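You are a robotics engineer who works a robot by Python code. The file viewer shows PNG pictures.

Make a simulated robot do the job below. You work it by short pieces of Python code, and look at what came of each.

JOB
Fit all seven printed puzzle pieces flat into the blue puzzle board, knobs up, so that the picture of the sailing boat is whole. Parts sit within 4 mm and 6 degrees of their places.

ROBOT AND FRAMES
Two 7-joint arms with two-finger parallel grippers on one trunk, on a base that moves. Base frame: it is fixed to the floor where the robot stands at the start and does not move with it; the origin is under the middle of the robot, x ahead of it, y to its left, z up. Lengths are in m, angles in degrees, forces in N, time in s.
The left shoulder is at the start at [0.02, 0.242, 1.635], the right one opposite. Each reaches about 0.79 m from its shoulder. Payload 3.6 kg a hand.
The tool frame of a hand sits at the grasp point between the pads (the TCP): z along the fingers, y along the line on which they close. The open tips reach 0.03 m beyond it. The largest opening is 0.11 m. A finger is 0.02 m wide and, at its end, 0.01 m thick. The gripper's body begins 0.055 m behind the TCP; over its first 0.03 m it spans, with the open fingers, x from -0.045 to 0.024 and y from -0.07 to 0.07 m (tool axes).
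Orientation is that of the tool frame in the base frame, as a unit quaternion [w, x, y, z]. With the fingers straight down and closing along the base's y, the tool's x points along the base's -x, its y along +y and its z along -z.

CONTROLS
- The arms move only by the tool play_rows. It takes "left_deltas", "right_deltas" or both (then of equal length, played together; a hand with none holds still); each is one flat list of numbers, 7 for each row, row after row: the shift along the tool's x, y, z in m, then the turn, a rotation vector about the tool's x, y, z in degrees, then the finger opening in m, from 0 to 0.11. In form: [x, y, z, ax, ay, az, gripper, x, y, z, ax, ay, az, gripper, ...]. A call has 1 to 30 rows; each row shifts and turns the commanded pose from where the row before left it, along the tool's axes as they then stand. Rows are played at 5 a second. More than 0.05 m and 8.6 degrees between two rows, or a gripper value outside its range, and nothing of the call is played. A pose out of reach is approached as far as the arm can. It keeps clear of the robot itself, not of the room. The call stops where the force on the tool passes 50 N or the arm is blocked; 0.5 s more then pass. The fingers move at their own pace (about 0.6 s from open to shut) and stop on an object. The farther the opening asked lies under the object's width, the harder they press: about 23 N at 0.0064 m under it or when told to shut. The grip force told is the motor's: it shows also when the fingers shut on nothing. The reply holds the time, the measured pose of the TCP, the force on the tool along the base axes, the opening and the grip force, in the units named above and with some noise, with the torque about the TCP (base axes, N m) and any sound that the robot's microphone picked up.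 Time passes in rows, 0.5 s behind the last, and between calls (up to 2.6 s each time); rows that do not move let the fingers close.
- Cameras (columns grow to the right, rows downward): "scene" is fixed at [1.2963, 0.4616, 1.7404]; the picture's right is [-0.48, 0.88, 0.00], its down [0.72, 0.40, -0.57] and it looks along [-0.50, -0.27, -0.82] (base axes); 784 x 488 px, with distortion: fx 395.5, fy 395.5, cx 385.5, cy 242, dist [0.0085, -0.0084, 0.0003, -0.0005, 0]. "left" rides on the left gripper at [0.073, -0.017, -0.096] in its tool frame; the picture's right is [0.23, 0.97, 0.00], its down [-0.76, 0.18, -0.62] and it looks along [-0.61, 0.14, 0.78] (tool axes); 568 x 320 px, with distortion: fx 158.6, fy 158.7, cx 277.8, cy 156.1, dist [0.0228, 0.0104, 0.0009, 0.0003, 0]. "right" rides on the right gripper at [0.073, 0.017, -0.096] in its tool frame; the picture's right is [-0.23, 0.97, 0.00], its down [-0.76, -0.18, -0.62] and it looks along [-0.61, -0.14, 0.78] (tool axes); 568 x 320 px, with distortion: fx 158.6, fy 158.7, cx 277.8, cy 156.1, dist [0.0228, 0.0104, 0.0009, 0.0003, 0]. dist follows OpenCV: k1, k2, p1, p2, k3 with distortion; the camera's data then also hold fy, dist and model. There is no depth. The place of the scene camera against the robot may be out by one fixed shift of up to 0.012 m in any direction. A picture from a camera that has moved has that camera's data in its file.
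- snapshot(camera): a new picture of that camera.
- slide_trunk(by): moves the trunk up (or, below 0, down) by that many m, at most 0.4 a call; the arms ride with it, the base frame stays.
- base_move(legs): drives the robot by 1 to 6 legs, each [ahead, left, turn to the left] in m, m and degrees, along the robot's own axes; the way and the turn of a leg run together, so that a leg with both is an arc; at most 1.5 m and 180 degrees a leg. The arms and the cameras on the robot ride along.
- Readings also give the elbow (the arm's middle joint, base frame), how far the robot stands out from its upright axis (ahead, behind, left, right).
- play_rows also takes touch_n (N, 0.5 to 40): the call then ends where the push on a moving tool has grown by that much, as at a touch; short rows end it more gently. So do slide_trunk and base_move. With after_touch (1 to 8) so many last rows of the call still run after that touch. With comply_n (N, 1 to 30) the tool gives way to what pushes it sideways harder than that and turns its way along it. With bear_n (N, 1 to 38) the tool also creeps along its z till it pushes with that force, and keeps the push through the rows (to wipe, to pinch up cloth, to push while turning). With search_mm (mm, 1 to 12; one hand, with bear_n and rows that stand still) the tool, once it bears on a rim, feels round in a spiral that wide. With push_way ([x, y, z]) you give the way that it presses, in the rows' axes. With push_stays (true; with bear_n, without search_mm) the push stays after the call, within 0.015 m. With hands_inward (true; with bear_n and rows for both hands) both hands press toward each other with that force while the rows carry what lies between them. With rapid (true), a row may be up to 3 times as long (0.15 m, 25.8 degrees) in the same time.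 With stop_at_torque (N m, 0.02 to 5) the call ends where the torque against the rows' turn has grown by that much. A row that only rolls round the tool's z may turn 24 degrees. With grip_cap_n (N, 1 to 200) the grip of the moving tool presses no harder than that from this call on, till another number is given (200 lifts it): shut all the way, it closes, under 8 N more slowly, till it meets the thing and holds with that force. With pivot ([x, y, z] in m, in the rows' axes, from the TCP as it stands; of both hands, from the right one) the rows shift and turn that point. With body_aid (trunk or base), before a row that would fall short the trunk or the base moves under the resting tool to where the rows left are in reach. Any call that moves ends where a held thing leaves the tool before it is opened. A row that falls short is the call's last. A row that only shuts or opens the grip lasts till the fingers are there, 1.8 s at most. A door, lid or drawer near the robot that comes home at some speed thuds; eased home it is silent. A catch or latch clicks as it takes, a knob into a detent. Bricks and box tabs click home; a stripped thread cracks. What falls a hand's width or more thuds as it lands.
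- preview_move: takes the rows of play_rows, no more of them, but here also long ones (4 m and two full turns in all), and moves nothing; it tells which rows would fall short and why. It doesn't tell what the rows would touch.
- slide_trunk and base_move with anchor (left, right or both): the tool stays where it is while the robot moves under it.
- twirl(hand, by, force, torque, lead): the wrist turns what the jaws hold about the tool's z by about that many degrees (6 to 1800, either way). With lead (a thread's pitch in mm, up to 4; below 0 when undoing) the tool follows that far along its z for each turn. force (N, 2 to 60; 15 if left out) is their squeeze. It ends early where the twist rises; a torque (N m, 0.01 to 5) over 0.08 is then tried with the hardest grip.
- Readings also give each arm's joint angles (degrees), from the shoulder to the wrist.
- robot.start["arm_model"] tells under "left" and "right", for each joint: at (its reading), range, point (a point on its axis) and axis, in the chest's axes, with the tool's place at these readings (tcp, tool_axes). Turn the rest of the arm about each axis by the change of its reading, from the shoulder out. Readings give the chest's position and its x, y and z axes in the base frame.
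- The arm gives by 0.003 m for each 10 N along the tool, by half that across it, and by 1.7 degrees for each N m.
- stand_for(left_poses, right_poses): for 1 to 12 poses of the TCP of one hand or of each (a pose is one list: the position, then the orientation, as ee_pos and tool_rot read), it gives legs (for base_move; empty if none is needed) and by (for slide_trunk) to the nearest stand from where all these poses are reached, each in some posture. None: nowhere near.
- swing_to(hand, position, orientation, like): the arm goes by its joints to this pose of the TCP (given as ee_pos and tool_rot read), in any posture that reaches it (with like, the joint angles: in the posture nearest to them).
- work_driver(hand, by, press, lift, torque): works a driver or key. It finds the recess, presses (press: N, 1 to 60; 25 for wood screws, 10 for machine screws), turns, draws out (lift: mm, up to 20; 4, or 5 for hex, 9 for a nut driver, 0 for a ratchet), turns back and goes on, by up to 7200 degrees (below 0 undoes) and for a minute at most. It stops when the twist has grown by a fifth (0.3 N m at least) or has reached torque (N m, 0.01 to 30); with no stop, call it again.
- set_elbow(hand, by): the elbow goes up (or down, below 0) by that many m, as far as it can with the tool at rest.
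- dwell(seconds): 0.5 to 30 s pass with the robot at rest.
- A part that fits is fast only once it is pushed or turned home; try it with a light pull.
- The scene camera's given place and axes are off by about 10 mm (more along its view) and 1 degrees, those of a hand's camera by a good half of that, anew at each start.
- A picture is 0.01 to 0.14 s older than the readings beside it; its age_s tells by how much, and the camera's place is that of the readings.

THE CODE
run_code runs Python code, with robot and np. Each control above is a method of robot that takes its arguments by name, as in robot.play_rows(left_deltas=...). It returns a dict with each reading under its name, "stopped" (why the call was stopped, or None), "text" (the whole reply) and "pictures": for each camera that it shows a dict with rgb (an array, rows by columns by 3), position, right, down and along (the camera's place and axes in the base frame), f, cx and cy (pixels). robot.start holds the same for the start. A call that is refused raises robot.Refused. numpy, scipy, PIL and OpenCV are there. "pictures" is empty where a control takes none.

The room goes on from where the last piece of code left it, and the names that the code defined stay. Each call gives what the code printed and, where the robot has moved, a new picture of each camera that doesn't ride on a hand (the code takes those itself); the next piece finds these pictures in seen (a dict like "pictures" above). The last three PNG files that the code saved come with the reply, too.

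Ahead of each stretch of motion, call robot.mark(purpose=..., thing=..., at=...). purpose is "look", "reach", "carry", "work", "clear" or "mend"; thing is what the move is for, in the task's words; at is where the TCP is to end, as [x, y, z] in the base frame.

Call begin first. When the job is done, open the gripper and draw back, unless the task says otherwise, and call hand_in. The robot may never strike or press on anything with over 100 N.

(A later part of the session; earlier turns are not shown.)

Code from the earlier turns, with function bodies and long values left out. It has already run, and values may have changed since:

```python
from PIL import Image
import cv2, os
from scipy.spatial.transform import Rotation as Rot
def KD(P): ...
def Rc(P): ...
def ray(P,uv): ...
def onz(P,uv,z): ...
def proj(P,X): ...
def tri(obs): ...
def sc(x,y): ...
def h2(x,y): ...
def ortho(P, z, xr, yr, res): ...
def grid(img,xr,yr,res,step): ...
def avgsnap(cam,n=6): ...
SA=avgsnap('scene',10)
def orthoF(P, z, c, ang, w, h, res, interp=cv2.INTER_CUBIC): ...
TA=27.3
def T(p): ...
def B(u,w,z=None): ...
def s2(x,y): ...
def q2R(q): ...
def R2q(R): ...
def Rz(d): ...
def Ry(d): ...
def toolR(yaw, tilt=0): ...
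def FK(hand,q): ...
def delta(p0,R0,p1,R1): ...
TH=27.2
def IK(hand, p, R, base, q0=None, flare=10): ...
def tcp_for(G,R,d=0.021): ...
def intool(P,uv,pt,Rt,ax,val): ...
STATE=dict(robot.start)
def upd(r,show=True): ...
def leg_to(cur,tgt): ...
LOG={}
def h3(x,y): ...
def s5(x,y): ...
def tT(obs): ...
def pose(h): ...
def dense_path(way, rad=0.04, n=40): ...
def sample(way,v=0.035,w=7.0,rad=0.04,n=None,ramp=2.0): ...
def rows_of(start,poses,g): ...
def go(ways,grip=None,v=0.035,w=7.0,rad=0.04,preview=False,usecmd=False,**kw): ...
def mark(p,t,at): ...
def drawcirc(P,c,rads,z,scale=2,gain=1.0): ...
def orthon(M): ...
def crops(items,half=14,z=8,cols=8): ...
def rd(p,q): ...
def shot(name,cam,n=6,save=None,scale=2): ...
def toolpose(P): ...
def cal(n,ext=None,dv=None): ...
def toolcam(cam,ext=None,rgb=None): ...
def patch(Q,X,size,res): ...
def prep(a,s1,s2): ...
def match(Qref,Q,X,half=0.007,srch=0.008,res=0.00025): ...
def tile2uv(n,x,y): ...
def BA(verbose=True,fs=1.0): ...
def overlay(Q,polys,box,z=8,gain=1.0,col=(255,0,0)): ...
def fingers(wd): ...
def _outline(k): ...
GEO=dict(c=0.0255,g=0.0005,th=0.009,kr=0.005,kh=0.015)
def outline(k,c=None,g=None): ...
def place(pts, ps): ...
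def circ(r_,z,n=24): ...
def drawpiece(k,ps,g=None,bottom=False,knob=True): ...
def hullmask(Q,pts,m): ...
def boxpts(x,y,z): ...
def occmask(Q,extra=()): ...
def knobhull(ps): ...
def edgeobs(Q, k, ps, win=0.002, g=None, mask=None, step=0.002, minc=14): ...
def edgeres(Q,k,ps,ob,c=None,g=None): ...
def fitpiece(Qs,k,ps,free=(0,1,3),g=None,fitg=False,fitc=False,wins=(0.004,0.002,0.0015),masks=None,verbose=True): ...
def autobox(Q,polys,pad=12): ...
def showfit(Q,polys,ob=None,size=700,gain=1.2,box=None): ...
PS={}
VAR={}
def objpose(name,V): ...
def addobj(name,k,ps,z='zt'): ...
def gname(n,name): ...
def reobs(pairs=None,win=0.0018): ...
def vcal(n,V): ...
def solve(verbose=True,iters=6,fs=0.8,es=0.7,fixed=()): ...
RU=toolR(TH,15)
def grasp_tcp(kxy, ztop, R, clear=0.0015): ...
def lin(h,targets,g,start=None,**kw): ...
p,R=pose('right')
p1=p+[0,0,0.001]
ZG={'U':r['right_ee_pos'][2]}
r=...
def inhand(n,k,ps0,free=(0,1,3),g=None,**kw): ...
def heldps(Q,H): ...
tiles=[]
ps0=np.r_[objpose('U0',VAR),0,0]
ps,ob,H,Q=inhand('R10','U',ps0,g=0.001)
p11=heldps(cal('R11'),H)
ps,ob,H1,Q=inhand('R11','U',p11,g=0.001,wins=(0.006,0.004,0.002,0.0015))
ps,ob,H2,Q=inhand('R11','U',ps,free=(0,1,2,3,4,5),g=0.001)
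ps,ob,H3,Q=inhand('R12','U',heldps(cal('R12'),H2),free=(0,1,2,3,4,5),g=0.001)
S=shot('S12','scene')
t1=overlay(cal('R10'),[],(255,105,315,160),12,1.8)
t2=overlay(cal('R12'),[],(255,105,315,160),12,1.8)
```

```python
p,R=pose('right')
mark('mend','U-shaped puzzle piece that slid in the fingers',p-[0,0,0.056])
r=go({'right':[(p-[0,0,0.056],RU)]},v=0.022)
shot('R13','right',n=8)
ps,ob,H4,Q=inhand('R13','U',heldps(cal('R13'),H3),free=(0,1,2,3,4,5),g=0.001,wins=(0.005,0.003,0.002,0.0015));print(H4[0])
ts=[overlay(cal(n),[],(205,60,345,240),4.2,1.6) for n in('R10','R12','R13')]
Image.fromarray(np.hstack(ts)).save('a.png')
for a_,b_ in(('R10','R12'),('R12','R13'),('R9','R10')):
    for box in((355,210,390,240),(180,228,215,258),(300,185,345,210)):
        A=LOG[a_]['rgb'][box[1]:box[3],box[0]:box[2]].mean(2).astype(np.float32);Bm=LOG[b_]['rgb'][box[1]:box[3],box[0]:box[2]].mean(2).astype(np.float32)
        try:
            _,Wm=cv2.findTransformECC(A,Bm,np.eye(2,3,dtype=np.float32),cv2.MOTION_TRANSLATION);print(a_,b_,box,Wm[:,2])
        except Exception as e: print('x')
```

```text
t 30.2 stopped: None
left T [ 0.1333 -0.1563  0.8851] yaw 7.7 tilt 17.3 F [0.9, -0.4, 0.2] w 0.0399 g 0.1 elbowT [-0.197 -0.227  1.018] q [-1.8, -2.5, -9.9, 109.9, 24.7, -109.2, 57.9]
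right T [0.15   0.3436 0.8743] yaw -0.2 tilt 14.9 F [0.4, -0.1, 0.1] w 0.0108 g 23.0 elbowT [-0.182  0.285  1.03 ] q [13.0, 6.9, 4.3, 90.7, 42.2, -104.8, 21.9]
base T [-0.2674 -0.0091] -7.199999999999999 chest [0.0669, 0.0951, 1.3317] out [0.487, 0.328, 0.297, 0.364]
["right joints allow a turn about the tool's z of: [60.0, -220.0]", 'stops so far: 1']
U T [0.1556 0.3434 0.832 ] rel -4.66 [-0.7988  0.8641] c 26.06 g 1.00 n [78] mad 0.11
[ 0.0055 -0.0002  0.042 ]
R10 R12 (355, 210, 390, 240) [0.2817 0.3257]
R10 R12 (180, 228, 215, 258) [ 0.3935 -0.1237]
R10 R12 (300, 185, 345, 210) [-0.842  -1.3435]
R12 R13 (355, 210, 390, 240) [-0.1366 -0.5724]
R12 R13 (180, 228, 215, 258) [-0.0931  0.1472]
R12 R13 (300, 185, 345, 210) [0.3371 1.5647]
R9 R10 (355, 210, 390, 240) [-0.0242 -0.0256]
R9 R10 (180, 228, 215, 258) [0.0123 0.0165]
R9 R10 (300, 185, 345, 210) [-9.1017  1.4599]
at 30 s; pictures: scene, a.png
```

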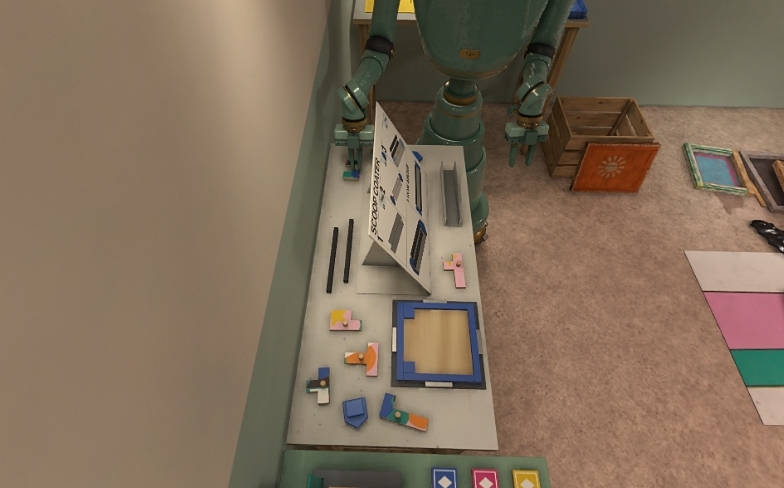

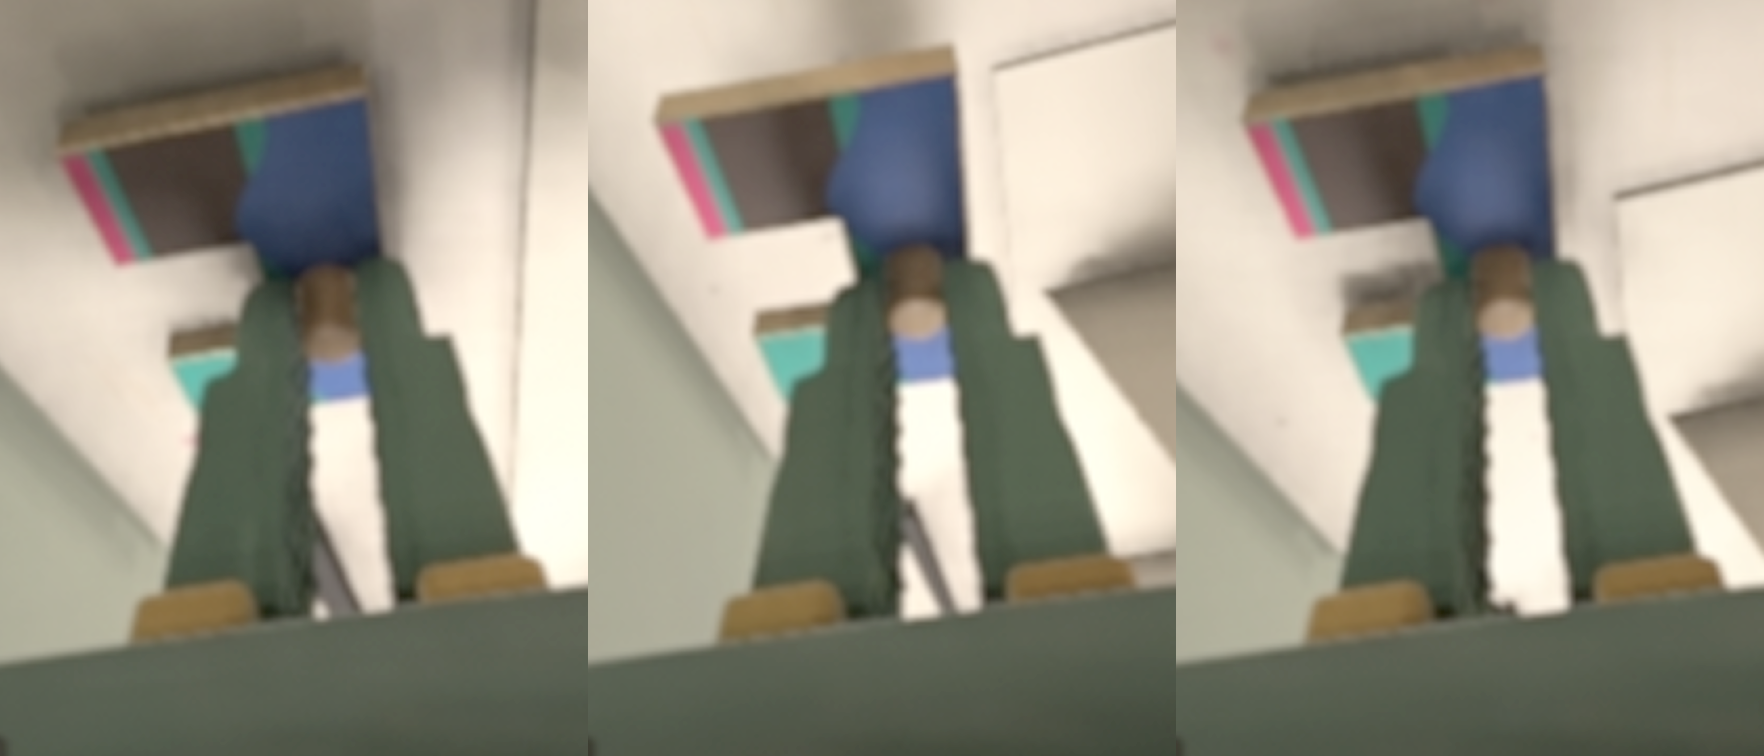

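```python
p,R=pose('right')
r=lin('right',[(p-[0,0,d],RU) for d in np.arange(0.001,0.0125,0.001)],0.0,touch_n=2.5)
shot('R14','right')
ps,ob,H5,Q=inhand('R14','U',heldps(cal('R14'),H4),free=(0,1,2,3,4,5),g=0.001);print(H5[0])
kxy=ps[:2]; pg=grasp_tcp(kxy,0.8285,RU,clear=0.001)
p,R=pose('right'); pg[:2]=p[:2]; print(T(pg))
r=lin('right',[p,p,p*0.5+pg*0.5,pg,pg,pg,pg],[0.017,0.017,0.017,0.017,0.017,0.0,0.0])
shot('R15','right')
ps,ob,H6,Q=inhand('R15','U',ps,free=(0,1,2,3,4,5),g=0.001);print(H6[0])
p,R=pose('right')
r=lin('right',[p+[0,0,d] for d in (0.001,0.002,0.004,0.007,0.010,0.012)],0.0)
shot('R16','right')
ps,ob,H7,Q=inhand('R16','U',heldps(cal('R16'),H6),free=(0,1,2,3,4,5),g=0.001,wins=(0.005,0.003,0.002,0.0015));print(H7[0])
ts=[overlay(cal(n),[],(205,60,345,240),4.2,1.6) for n in('R14','R15','R16')]
Image.fromarray(np.hstack(ts)).save('a.png')
```

```text
t 32.7 stopped: stopped in row 10 (right hand): the force on the tool changed by as much as was asked; the commanded pose now lies on the row's line, as far along as the tool got
left T [ 0.1331 -0.1564  0.8852] yaw 7.7 tilt 17.4 F [0.6, -0.1, 1.1] w 0.0399 g 0.1 elbowT [-0.197 -0.227  1.018] q [-1.8, -2.5, -9.9, 109.9, 24.7, -109.2, 57.9]
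right T [0.1486 0.3445 0.8667] yaw 0.1 tilt 15.1 F [0.1, 0.3, 1.5] w 0.0108 g 22.9 elbowT [-0.182  0.283  1.029] q [12.8, 7.4, 3.8, 89.4, 41.8, -102.7, 20.8]
base T [-0.2674 -0.0091] -7.199999999999999 chest [0.0666, 0.0951, 1.3317] out [0.486, 0.328, 0.297, 0.365]
["right joints allow a turn about the tool's z of: [60.0, -220.0]", 'stops so far: 1', "stopped in row 10 (right hand): the force on the tool changed by as much as was asked; the commanded pose now lies on the row's line, as far along as the tool got"]
U T [0.1542 0.3451 0.8243] rel -4.63 [-1.105  1.432] c 26.06 g 1.00 n [78] mad 0.10
[ 0.0054 -0.0004  0.0419]
[0.1486 0.3445 0.8611]
t 34.8 stopped: None
left T [ 0.1332 -0.1563  0.8852] yaw 7.7 tilt 17.3 F [1.1, -0.1, -0.4] w 0.0399 g 0.0 elbowT [-0.197 -0.227  1.018] q [-1.8, -2.5, -9.9, 109.9, 24.7, -109.2, 57.9]
right T [0.1497 0.3435 0.8617] yaw 0.1 tilt 14.8 F [0.7, 0.7, 0.1] w 0.0108 g 23.4 elbowT [-0.183  0.285  1.029] q [12.7, 7.5, 3.5, 88.4, 41.3, -101.3, 20.4]
base T [-0.2674 -0.0091] -7.199999999999999 chest [0.0668, 0.0951, 1.3317] out [0.487, 0.328, 0.297, 0.365]
['left_mean force: [0.04, 0.28, 0.14]', 'right_mean force: [0.11, 0.07, 0.14]', "right joints allow a turn about the tool's z of: [60.0, -220.0]", 'stops so far: 1']
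U T [0.1549 0.3433 0.8258] rel -3.72 [1.4422 2.0337] c 26.06 g 1.00 n [68] mad 0.10
[ 0.0039 -0.0001  0.0353]
t 36.5 stopped: None
left T [ 0.1333 -0.1563  0.8851] yaw 7.7 tilt 17.3 F [-0.1, 0.4, -0.3] w 0.0399 g 0.0 elbowT [-0.197 -0.227  1.018] q [-1.8, -2.5, -9.9, 109.9, 24.7, -109.2, 57.9]
right T [0.1491 0.3441 0.874 ] yaw 0.1 tilt 14.8 F [0.3, -0.3, 0.3] w 0.0108 g 22.8 elbowT [-0.181  0.283  1.032] q [12.8, 7.1, 4.2, 90.8, 42.4, -104.7, 21.6]
base T [-0.2674 -0.0091] -7.199999999999999 chest [0.0669, 0.0951, 1.3317] out [0.486, 0.328, 0.297, 0.365]
["right joints allow a turn about the tool's z of: [60.0, -220.0]", 'stops so far: 1']
U T [0.1539 0.3437 0.838 ] rel -4.09 [0.8911 1.6754] c 26.06 g 1.00 n [68] mad 0.06
[ 0.004  -0.0001  0.0352]
at 36 s; pictures: scene, a.png
```

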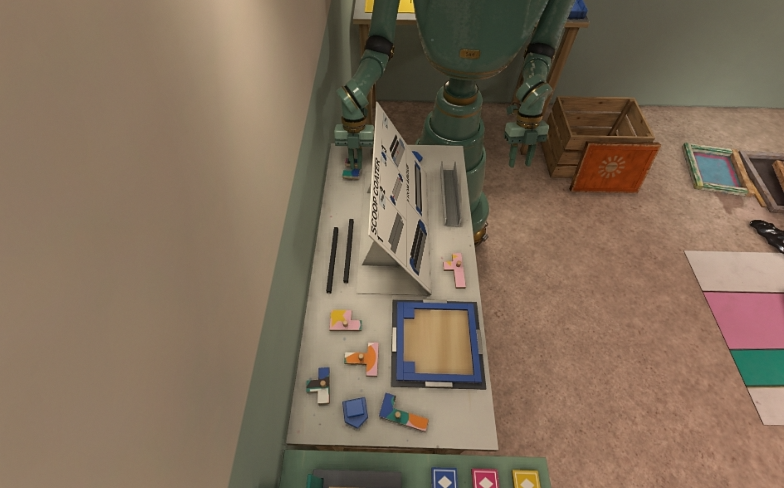

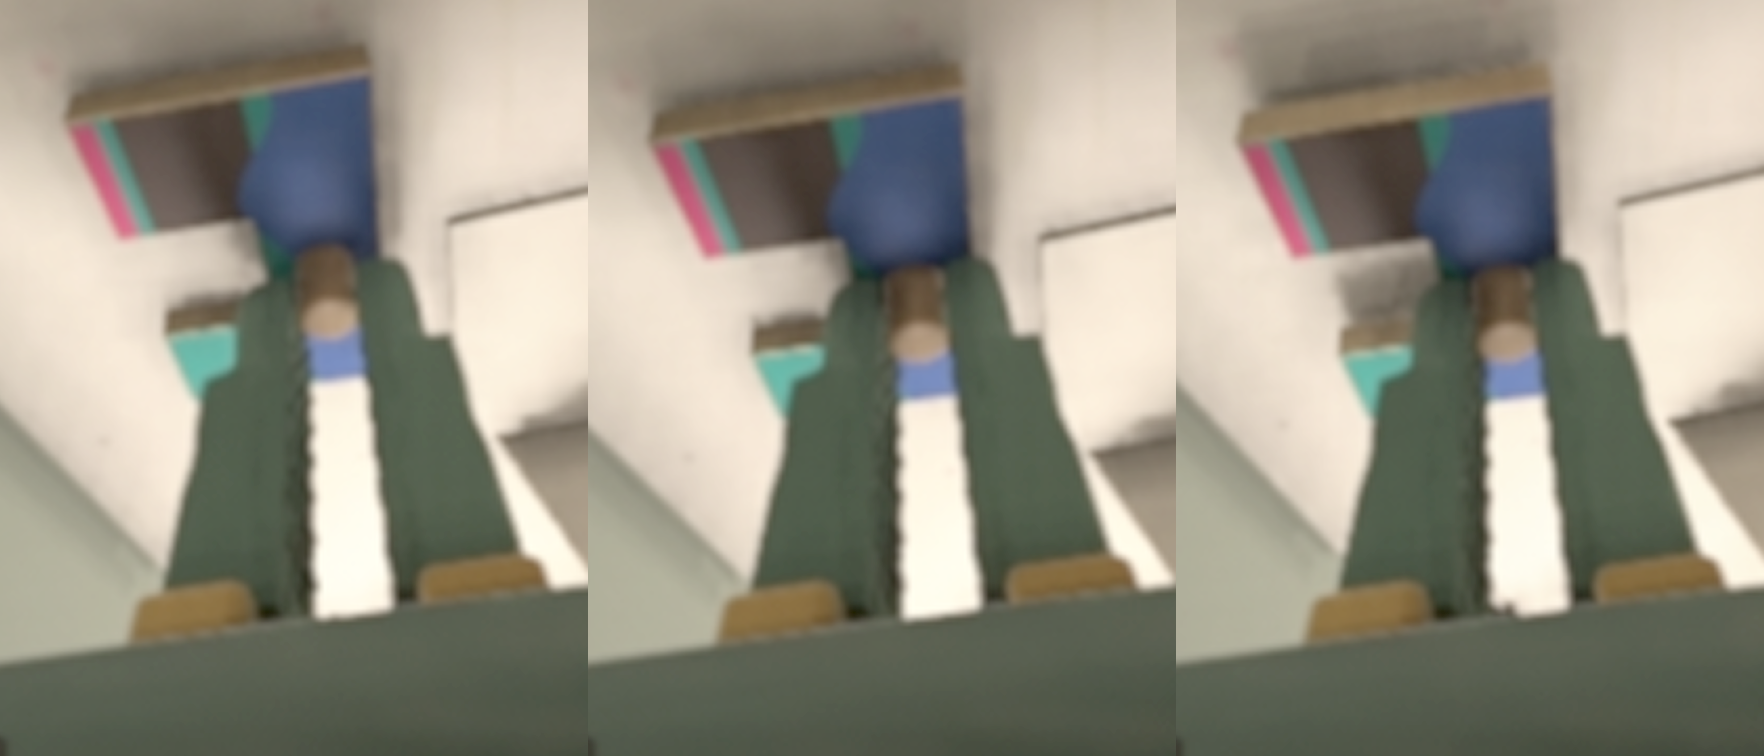

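```python
ZG['U']=0.8617
mark('carry','U-shaped puzzle piece',B(0.055,0.265,0.935))
ways={'right':[(B(0.14,0.34,0.915),RU),(B(0.09,0.31,0.93),RU),(B(0.055,0.265,0.935),toolR(TH+8,15))],'left':[(B(0.115,-0.162,0.95),toolR(TH+68,10))]}
go(ways,preview=True)
r=go(ways,v=0.022,rad=0.03,grip={'left':0.03})
shot('R17','right')
ps,ob,H8,Q=inhand('R17','U',heldps(cal('R17'),H7),free=(0,1,2,3,4,5),g=0.001,wins=(0.005,0.003,0.002,0.0015));print(H8[0])
Image.fromarray(np.hstack([overlay(cal(n),[],(205,60,345,240),4.2,1.6) for n in('R16','R17')])).save('a.png')
```

```text
11 rows every row is in reach
t 40.2 stopped: None
left T [ 0.1155 -0.1617  0.9496] yaw 68.1 tilt 10.1 F [-0.1, 0.1, 0.2] w 0.0301 g 0.2 elbowT [-0.15  -0.209  1.021] q [6.9, -5.1, -11.0, 114.4, 57.0, -162.7, 152.0]
right T [0.054  0.2655 0.9348] yaw 7.8 tilt 15.3 F [1.4, -1.0, -0.8] w 0.0108 g 22.9 elbowT [-0.26   0.225  1.016] q [-3.5, -2.0, 2.0, 122.6, 47.6, -126.9, 28.3]
base T [-0.2674 -0.0091] -7.199999999999999 chest [0.0669, 0.0947, 1.3319] out [0.416, 0.328, 0.299, 0.306]
["left joints allow a turn about the tool's z of: [320.0, 0.0]", "right joints allow a turn about the tool's z of: [0.0, -240.0]", 'stops so far: 1']
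U T [0.0596 0.2652 0.8992] rel 4.18 [1.1458 1.3413] c 26.06 g 1.00 n [69] mad 0.12
[0.0041 0.0001 0.0348]
at 40 s; pictures: scene, a.png
```

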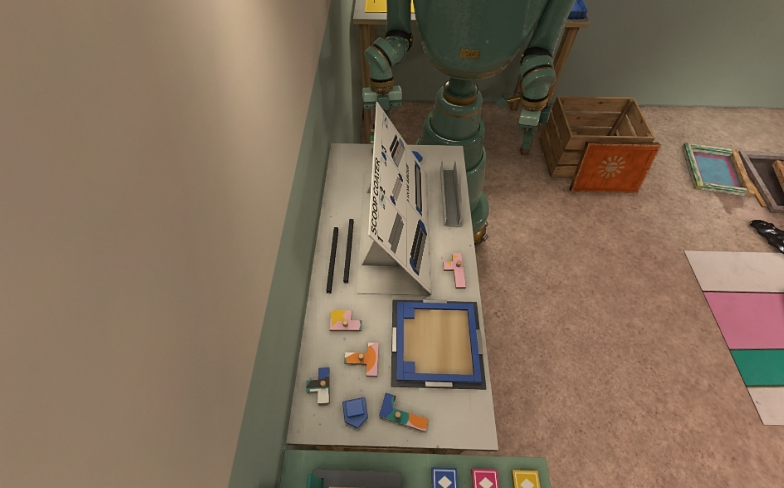

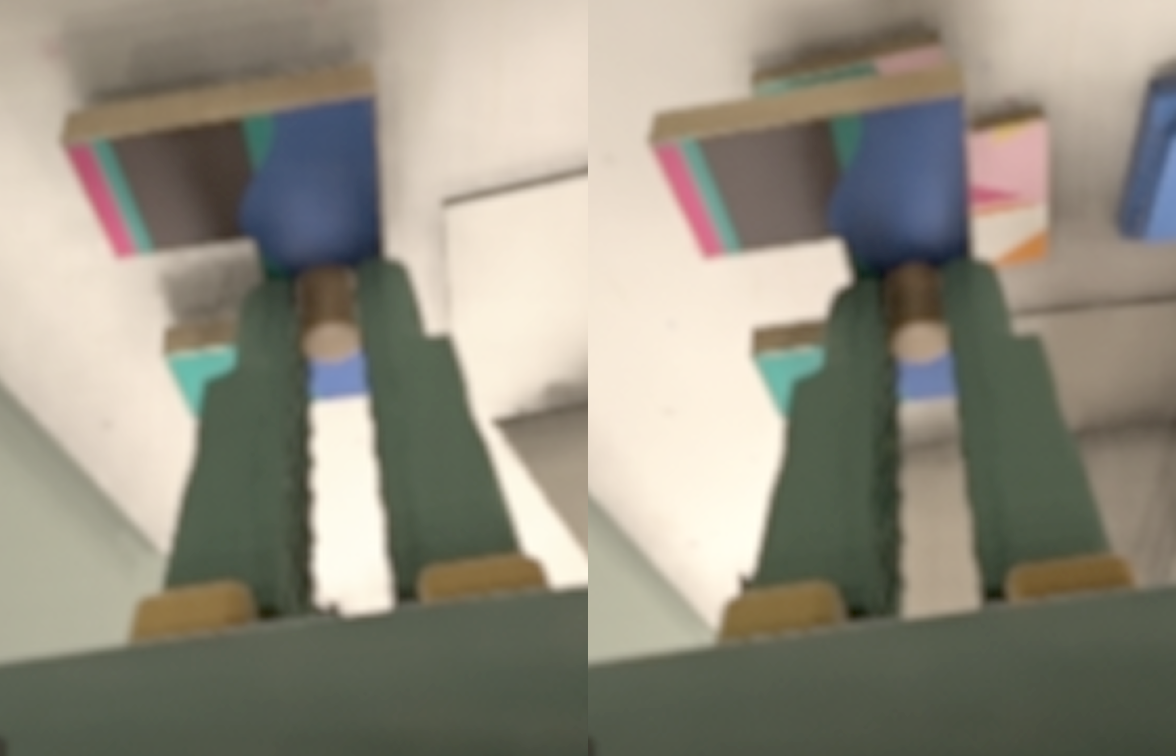

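```python
HELD={'right':H7}
def basepose(): return np.array(STATE['robot x, y, heading'],float)
lg=leg_to(basepose(),list(B(-0.22,-0.16))+[TH-70]); print(lg)
mark('reach','W-shaped puzzle piece',B(0.091,0.11,0.95))
r=upd(robot.base_move(legs=[lg]))
shot('L18','left',save='l.png',scale=3);shot('R18','right',save='r.png',scale=2)
RW=toolR(TH+5,10); pgW=grasp_tcp(B(0.0878,0.2597),0.8285,RW)
go({'left':[(B(0.075,0.24,0.94),RW),(pgW+[0,0,0.035],RW),(pgW,RW)]},preview=True)
```

```text
[-0.06004306615396342, 0.15512085535537687, -62.8]
t 43.7 stopped: None
left T [0.0884 0.1066 0.9509] yaw 5.7 tilt 10.2 F [-0.6, 0.3, 0.1] w 0.0301 g 0.1 elbowT [ 0.007 -0.151  1.024] q [6.9, -5.0, -11.1, 114.4, 56.9, -162.6, 152.0]
right T [-0.315   0.2505  0.9344] yaw -54.4 tilt 15.2 F [-0.3, 0.0, 0.5] w 0.0108 g 22.5 elbowT [-0.424 -0.054  1.014] q [-3.4, -2.0, 2.0, 122.5, 47.5, -126.9, 28.3]
base T [-0.2184 -0.1624] -69.8 chest [0.0356, 0.2304, 1.3303] out [0.416, 0.311, 0.3, 0.305]
['stops so far: 1']
9 rows every row is in reach
at 44 s; pictures: scene, l.png, r.png
```

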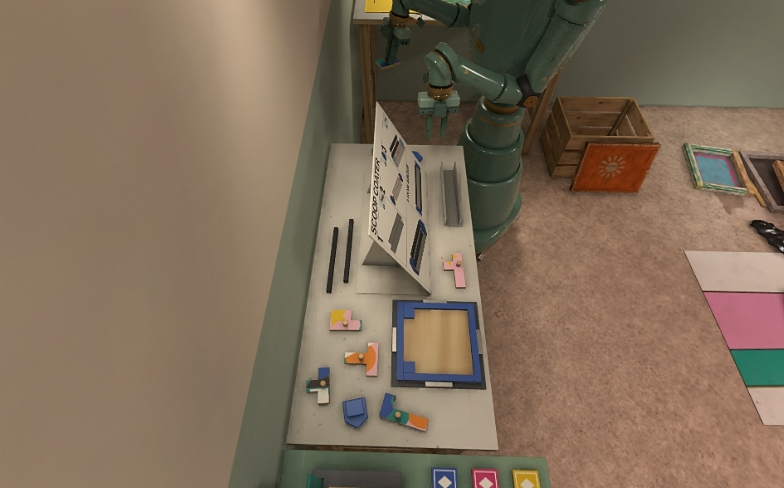

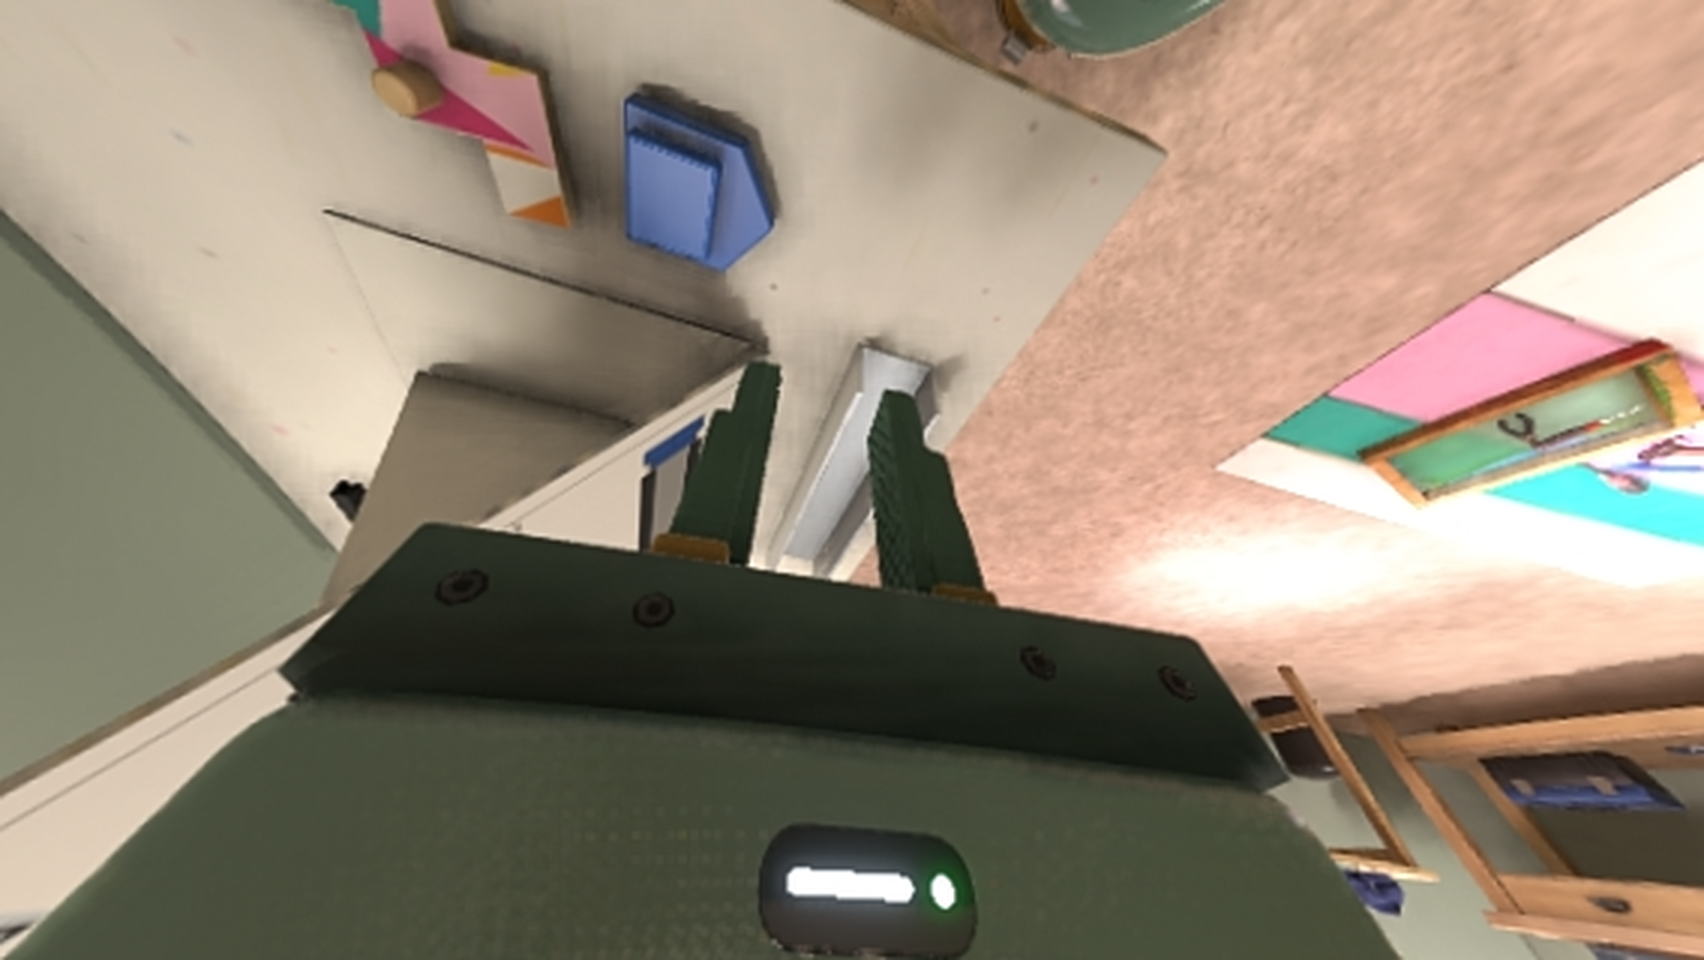

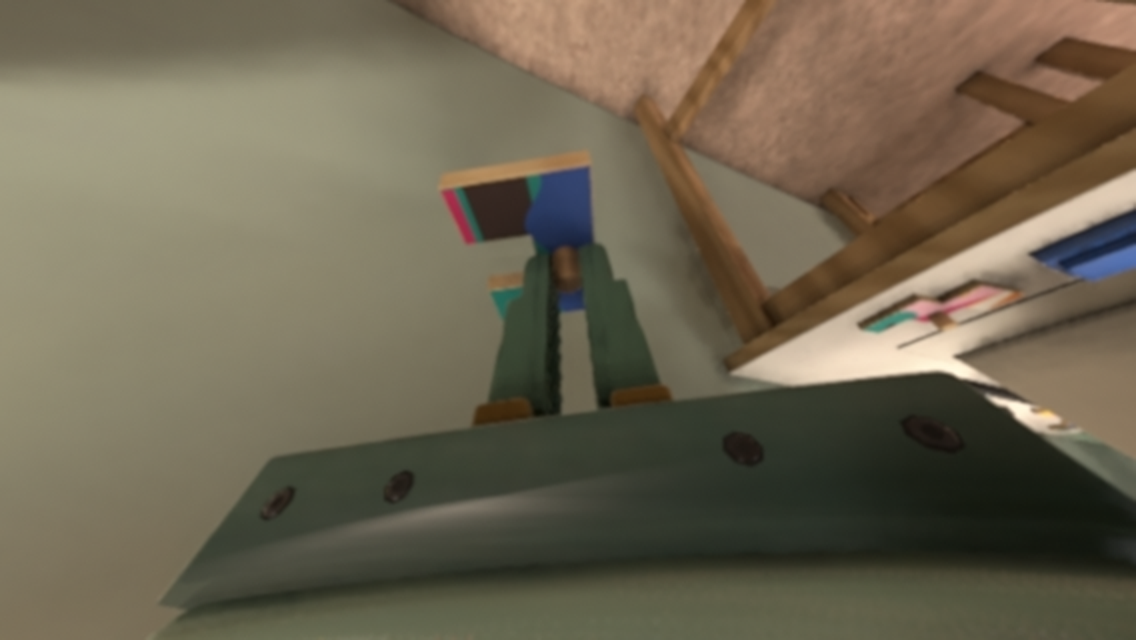

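```python
mark('reach','W-shaped puzzle piece',pgW)
r=go({'left':[(B(0.078,0.245,0.935),RW),(pgW+[0,0,0.03],RW)]},v=0.032,rad=0.04,grip={'left':0.026})
shot('L19','left',save='l.png',scale=3)
Q=cal('L19'); ps,ob=fitpiece([Q],'W',objpose('W0',VAR),fitg=True)
Q2=cal('L18'); ps2,ob2=fitpiece([Q2],'W',objpose('W0',VAR),fitg=True)
Image.fromarray(np.hstack([showfit(Q,drawpiece('W',ps,bottom=True),ob[0],800),showfit(Q2,drawpiece('W',ps2,bottom=True),ob2[0],800)])).save('a.png')
```

```text
t 45.7 stopped: None
left T [0.086  0.2594 0.8916] yaw 4.8 tilt 9.9 F [-0.4, 0.2, -0.5] w 0.026 g 0.1 elbowT [ 0.056 -0.029  1.076] q [34.1, -3.0, -23.1, 65.8, 40.2, -119.6, 136.4]
right T [-0.3152  0.2508  0.9343] yaw -54.4 tilt 15.2 F [0.8, 0.4, -0.2] w 0.0108 g 23.1 elbowT [-0.424 -0.054  1.014] q [-3.4, -2.0, 2.0, 122.5, 47.5, -126.9, 28.3]
base T [-0.2185 -0.1623] -69.8 chest [0.0355, 0.2299, 1.3305] out [0.558, 0.311, 0.298, 0.306]
["left joints allow a turn about the tool's z of: [320.0, -40.0]", 'stops so far: 1']
W T [0.0884 0.2598 0.826 ] rel -173.67 [] c 26.06 g 0.64 n [103] mad 0.10
W T [0.0873 0.2603 0.826 ] rel -173.99 [] c 26.06 g 0.79 n [70] mad 0.15
at 46 s; pictures: scene, l.png, a.png
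```

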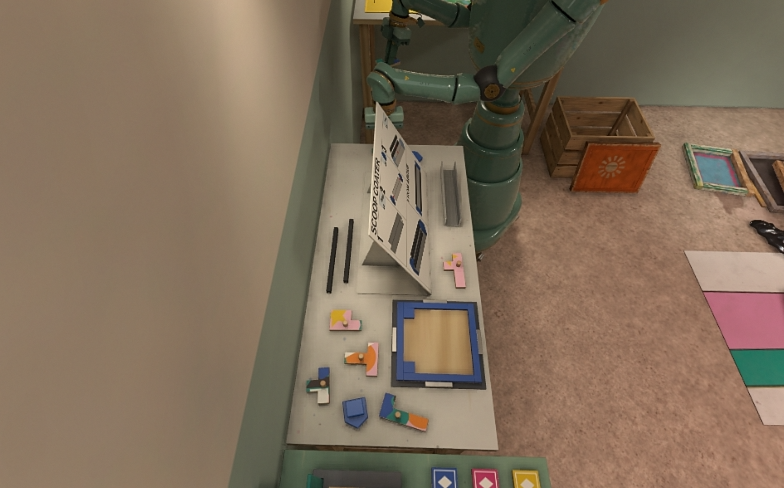

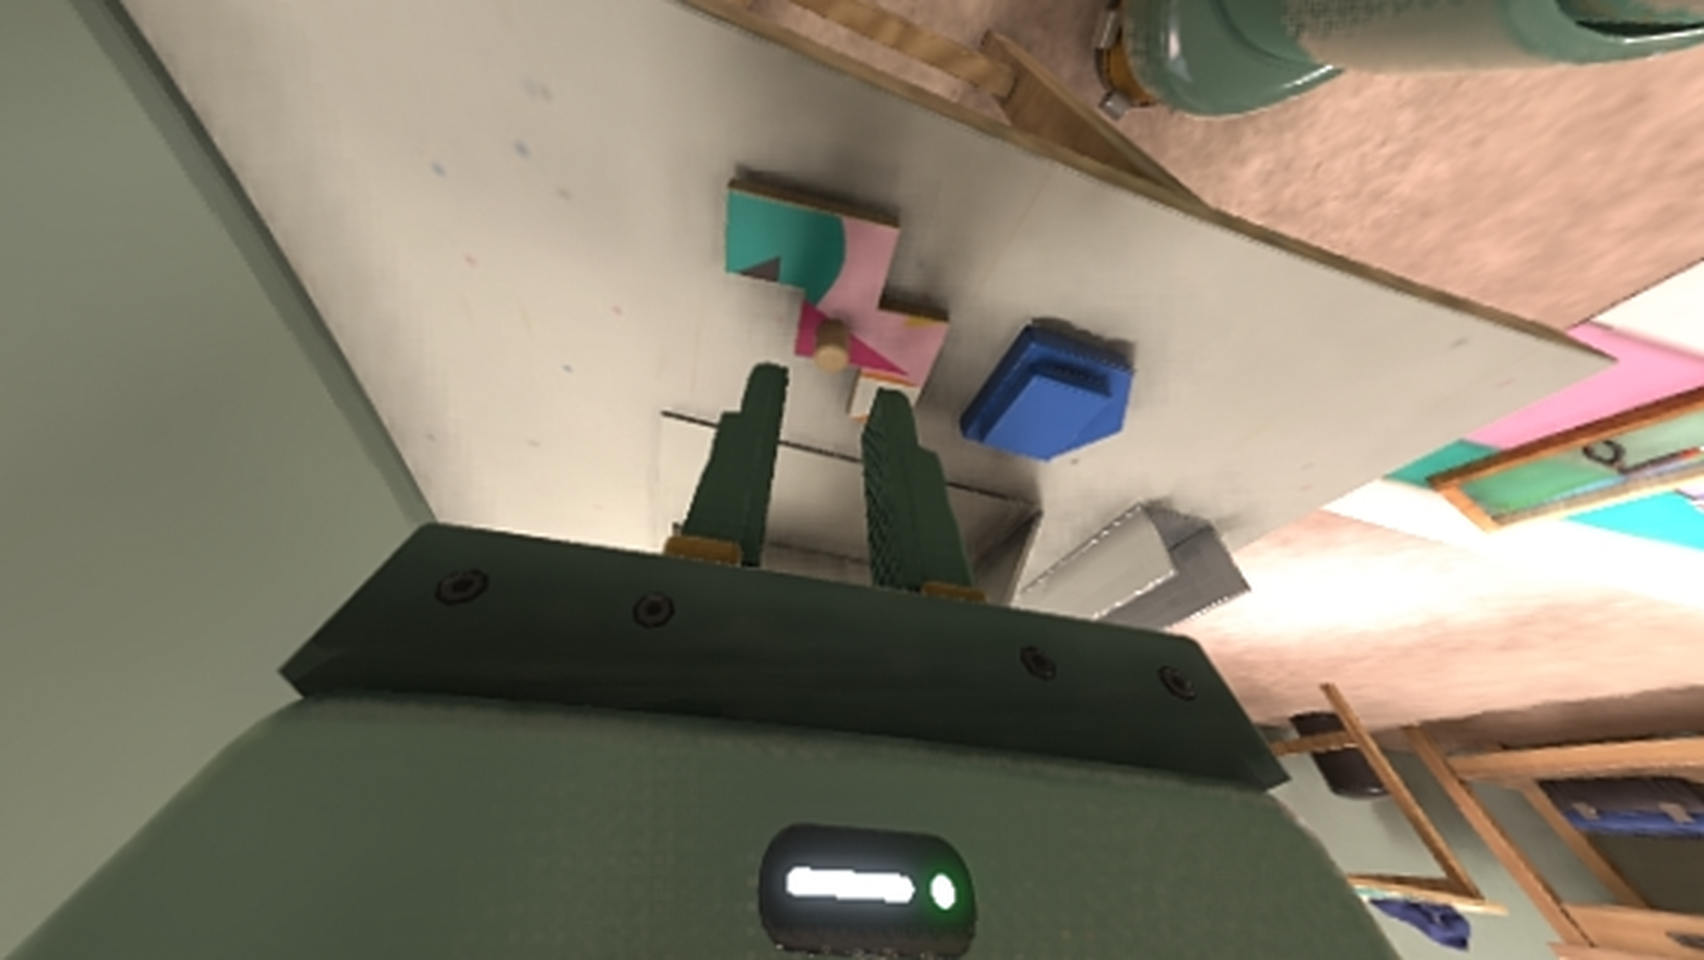

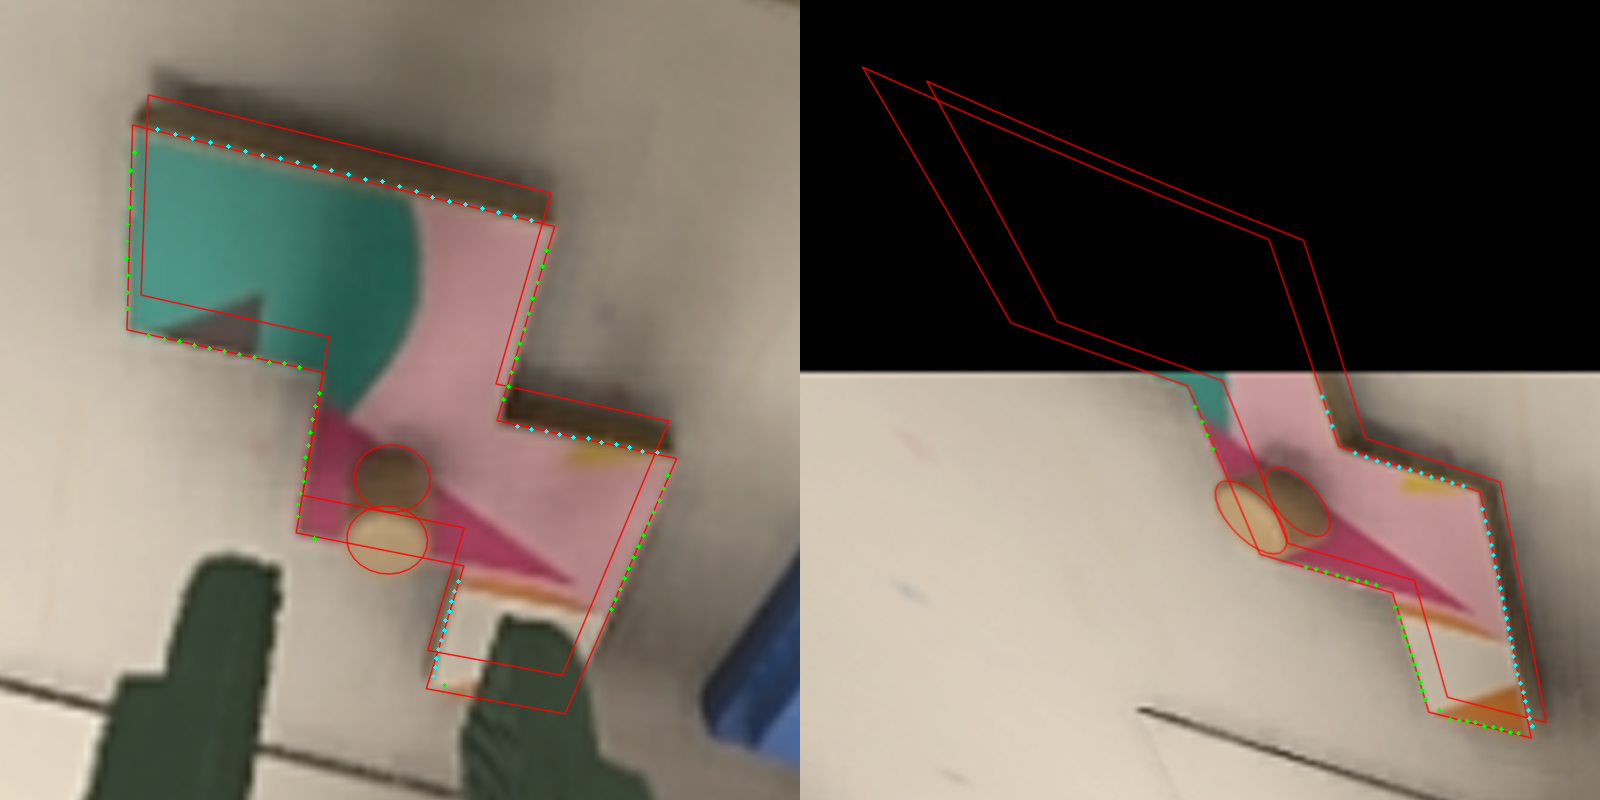

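```python
pgW=grasp_tcp(ps[:2],0.8285,RW,clear=0.001); print(T(pgW))
zs=pgW[2]+np.array([0.026,0.021,0.016,0.011,0.007,0.004,0.002,0.001,0,-.001,-.002,-.003,-.004,-.005,-.006])
r=lin('left',[(np.r_[pgW[:2],z],RW) for z in zs],0.019,touch_n=2.5)
shot('L20','left')
p,R=pose('left'); print('tips at',p[2]-0.03*np.cos(np.radians(10))-0.01*np.sin(np.radians(10)))
p1=p+[0,0,0.001]
r=lin('left',[p1,p1,p1],[0.019,0.0,0.0]); ZG['W']=r['left_ee_pos'][2]
shot('L21','left')
ps,ob,HW,Q=inhand('L21','W',np.r_[ps,0,0]);print(HW[0])
mark('carry','W-shaped puzzle piece',B(0.07,0.20,0.93))
p,R=pose('left')
r=lin('left',[p+[0,0,d] for d in (0.001,0.003,0.006,0.012,0.022,0.033,0.04)],0.0)
shot('L22','left')
ps,ob,HW2,Q=inhand('L22','W',heldps(cal('L22'),HW),free=(0,1,2,3,4,5),wins=(0.005,0.003,0.002,0.0015));print(HW2[0])
Image.fromarray(np.hstack([overlay(cal(n),[],(215,55,355,195),4.2,1.4) for n in('L20','L21','L22')])).save('a.png')
```

```text
[0.0843 0.2602 0.8608]
t 48.5 stopped: stopped in row 11 (left hand): the force on the tool changed by as much as was asked; the commanded pose now lies on the row's line, as far along as the tool got
left T [0.0826 0.2609 0.8599] yaw 4.8 tilt 9.9 F [-0.1, 0.3, 0.9] w 0.0187 g 0.1 elbowT [ 0.059 -0.026  1.082] q [35.2, -2.7, -26.0, 58.3, 37.3, -109.9, 133.4]
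right T [-0.3152  0.2506  0.9343] yaw -54.4 tilt 15.2 F [0.2, 1.1, -1.0] w 0.0108 g 23.3 elbowT [-0.424 -0.054  1.014] q [-3.5, -2.0, 2.0, 122.5, 47.5, -126.9, 28.2]
base T [-0.2185 -0.1623] -69.8 chest [0.0355, 0.2301, 1.3305] out [0.559, 0.311, 0.3, 0.306]
["left joints allow a turn about the tool's z of: [320.0, -50.0]", 'stops so far: 1', "stopped in row 11 (left hand): the force on the tool changed by as much as was asked; the commanded pose now lies on the row's line, as far along as the tool got"]
tips at 0.8286192856329645
t 49.3 stopped: None
left T [0.0825 0.2603 0.8609] yaw 5.3 tilt 9.8 F [-0.4, 0.3, -0.2] w 0.0105 g 22.6 elbowT [ 0.057 -0.026  1.081] q [35.1, -2.8, -25.7, 58.6, 37.3, -110.4, 134.0]
right T [-0.3151  0.2508  0.9343] yaw -54.4 tilt 15.2 F [0.6, 0.2, 0.0] w 0.0108 g 23.0 elbowT [-0.424 -0.054  1.014] q [-3.4, -2.0, 2.0, 122.5, 47.5, -126.9, 28.3]
base T [-0.2185 -0.1623] -69.8 chest [0.0356, 0.2299, 1.3305] out [0.559, 0.311, 0.3, 0.306]
['left_mean force: [0.33, 0.36, 0.2]', 'right_mean force: [-0.05, 0.25, -0.68]', "left joints allow a turn about the tool's z of: [320.0, -50.0]", 'stops so far: 1']
W T [0.0878 0.2596 0.826 ] rel -173.54 [0. 0.] c 26.06 g 0.75 n [76] mad 0.25
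[0.0006 0.0002 0.0358]
t 51.1 stopped: None
left T [0.083  0.2605 0.9022] yaw 5.3 tilt 10.3 F [-0.7, 0.2, -0.6] w 0.0105 g 23.1 elbowT [ 0.051 -0.025  1.079] q [33.8, -4.5, -21.2, 67.2, 39.2, -122.3, 137.2]
right T [-0.3152  0.2508  0.9343] yaw -54.4 tilt 15.2 F [0.1, -0.6, 0.3] w 0.0108 g 22.8 elbowT [-0.424 -0.054  1.014] q [-3.5, -2.0, 2.0, 122.5, 47.5, -126.9, 28.2]
base T [-0.2185 -0.1623] -69.8 chest [0.0355, 0.23, 1.3305] out [0.558, 0.311, 0.299, 0.306]
["left joints allow a turn about the tool's z of: [330.0, -40.0]", 'stops so far: 1']
W T [0.0851 0.2614 0.8751] rel -177.27 [  1.8659 -18.0419] c 26.06 g 0.75 n [63] mad 0.20
[ 0.0028 -0.0008  0.0264]
at 51 s; pictures: scene, a.png
```

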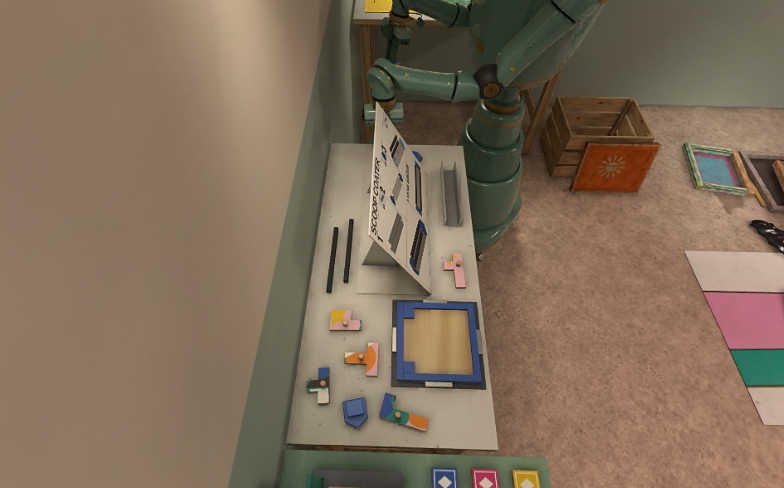

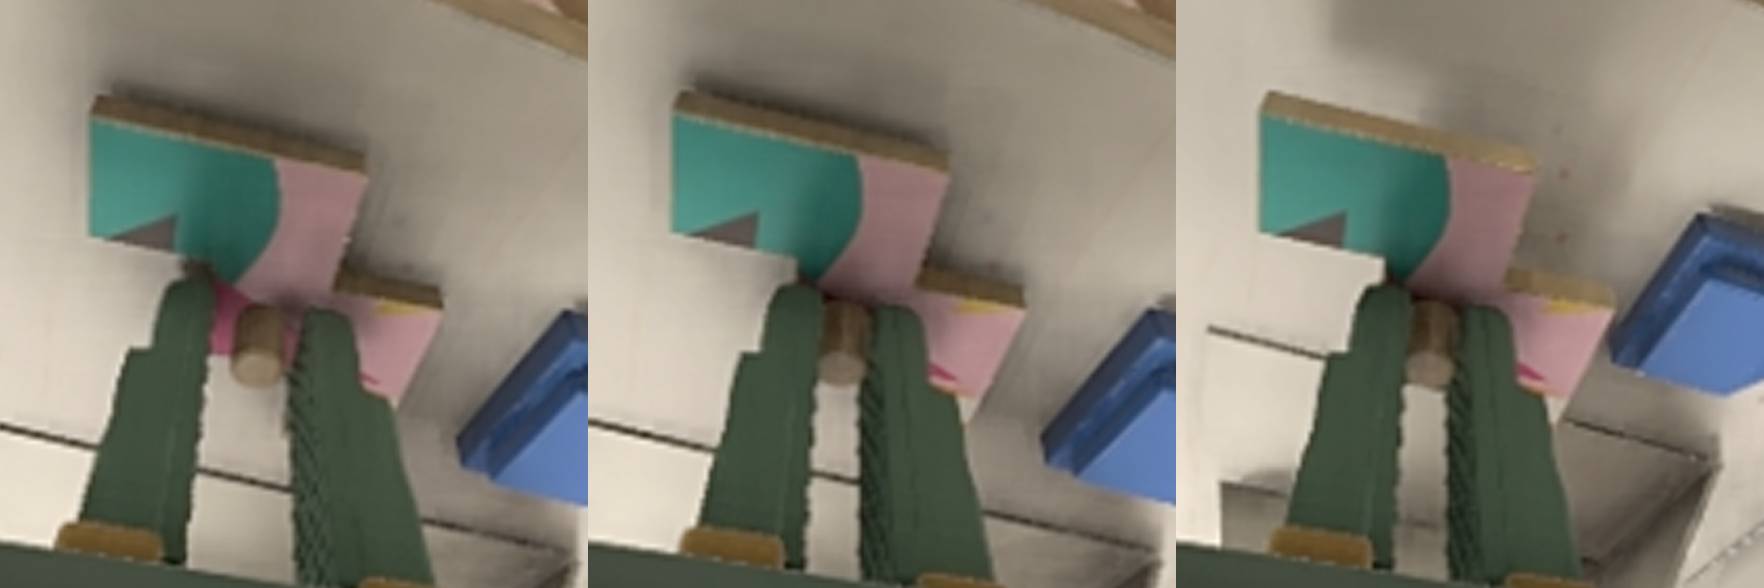

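```python
HELD['left']=HW
Sq=cal('S0')
_,f0=orthoF(SA,0.85,(0.97,0.34),TA-90,0.60,0.48,0.004)
def a2w(x,y,z): return onz(Sq,proj(SA,np.r_[f0(x/10,y/10),0.85]),z)[0]
init={'t':((455,142),6+90),'P':((810,228),0),'T':((612,335),180),'L':((310,545),180-15),'Y':((1243,932),180),'B':((731,770),0)}
VAR['gBscene']=np.array([0.0]);VAR['gBleft']=np.array([0.0]);VAR['gBright']=np.array([0.0])
tiles=[]
for k,(xy,rel) in init.items():
    z=0.826 if k!='B' else 0.835
    ps,ob=fitpiece([Sq],k,np.r_[a2w(*xy,z),TH+180+rel],g=0.0 if k=='B' else 0.0005,wins=(0.006,0.004,0.003)); PS[k]=ps
    tiles.append(showfit(Sq,drawpiece(k,ps),ob[0],500))
Image.fromarray(np.vstack([np.hstack(tiles[:3]),np.hstack(tiles[3:])])).save('a.png')
for n,p in dict(c=sc(912,1319),d=sc(66,1295),standFB=sc(643,700),blue=sc(340,1150)).items(): print(n,T(onz(Sq,p,0.818)[0]))
print('top far',T(onz(Sq,s2(738,466),1.081)[0]))
Q=cal('L19');print('wheel',T(onz(Q,h3(1110,110),0.04)[0]),T(onz(Q,h3(1097,45),0.04)[0]),'leg',T(onz(Q,h3(988,35),0.0)[0]))
Q=cal('L1');print('far legs',T(onz(Q,h3(770,428),0)[0]),T(onz(Q,h3(803,456),0)[0]))
Image.fromarray(np.hstack([overlay(cal('L4'),[],(100,40,330,220),3.6,1.3),overlay(cal('L3'),[],(100,40,330,220),3.6,1.3)])).save('b.png')
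```

```text
t T [0.8039 0.3702 0.826 ] rel 95.30 [] c 26.06 g 0.50 n [100] mad 0.23
P T [0.6625 0.3331 0.826 ] rel 1.77 [] c 26.06 g 0.50 n [104] mad 0.11
T T [0.7419 0.2913 0.826 ] rel 179.43 [] c 26.06 g 0.50 n [115] mad 0.25
L T [0.8627 0.2049 0.826 ] rel 165.33 [] c 26.06 g 0.50 n [126] mad 0.18
Y T [0.4877 0.0501 0.826 ] rel -178.51 [] c 26.06 g 0.50 n [115] mad 0.23
B T [0.6973 0.1163 0.835 ] rel 0.23 [] c 26.06 g 0.00 n [296] mad 0.50
c [ 0.9196 -0.0023  0.818 ]
d [0.9221 0.4341 0.818 ]
standFB [0.573  0.1249 0.818 ]
blue [0.8475 0.2975 0.818 ]
top far [0.5687 0.2717 1.081 ]
wheel [ 0.0646 -0.146   0.04  ] [ 0.0109 -0.0746  0.04  ] leg [0.049  0.0689 0.    ]
far legs [0.8592 0.0582 0.    ] [ 0.9567 -0.0503  0.    ]
at 51 s; pictures: a.png, b.png
```

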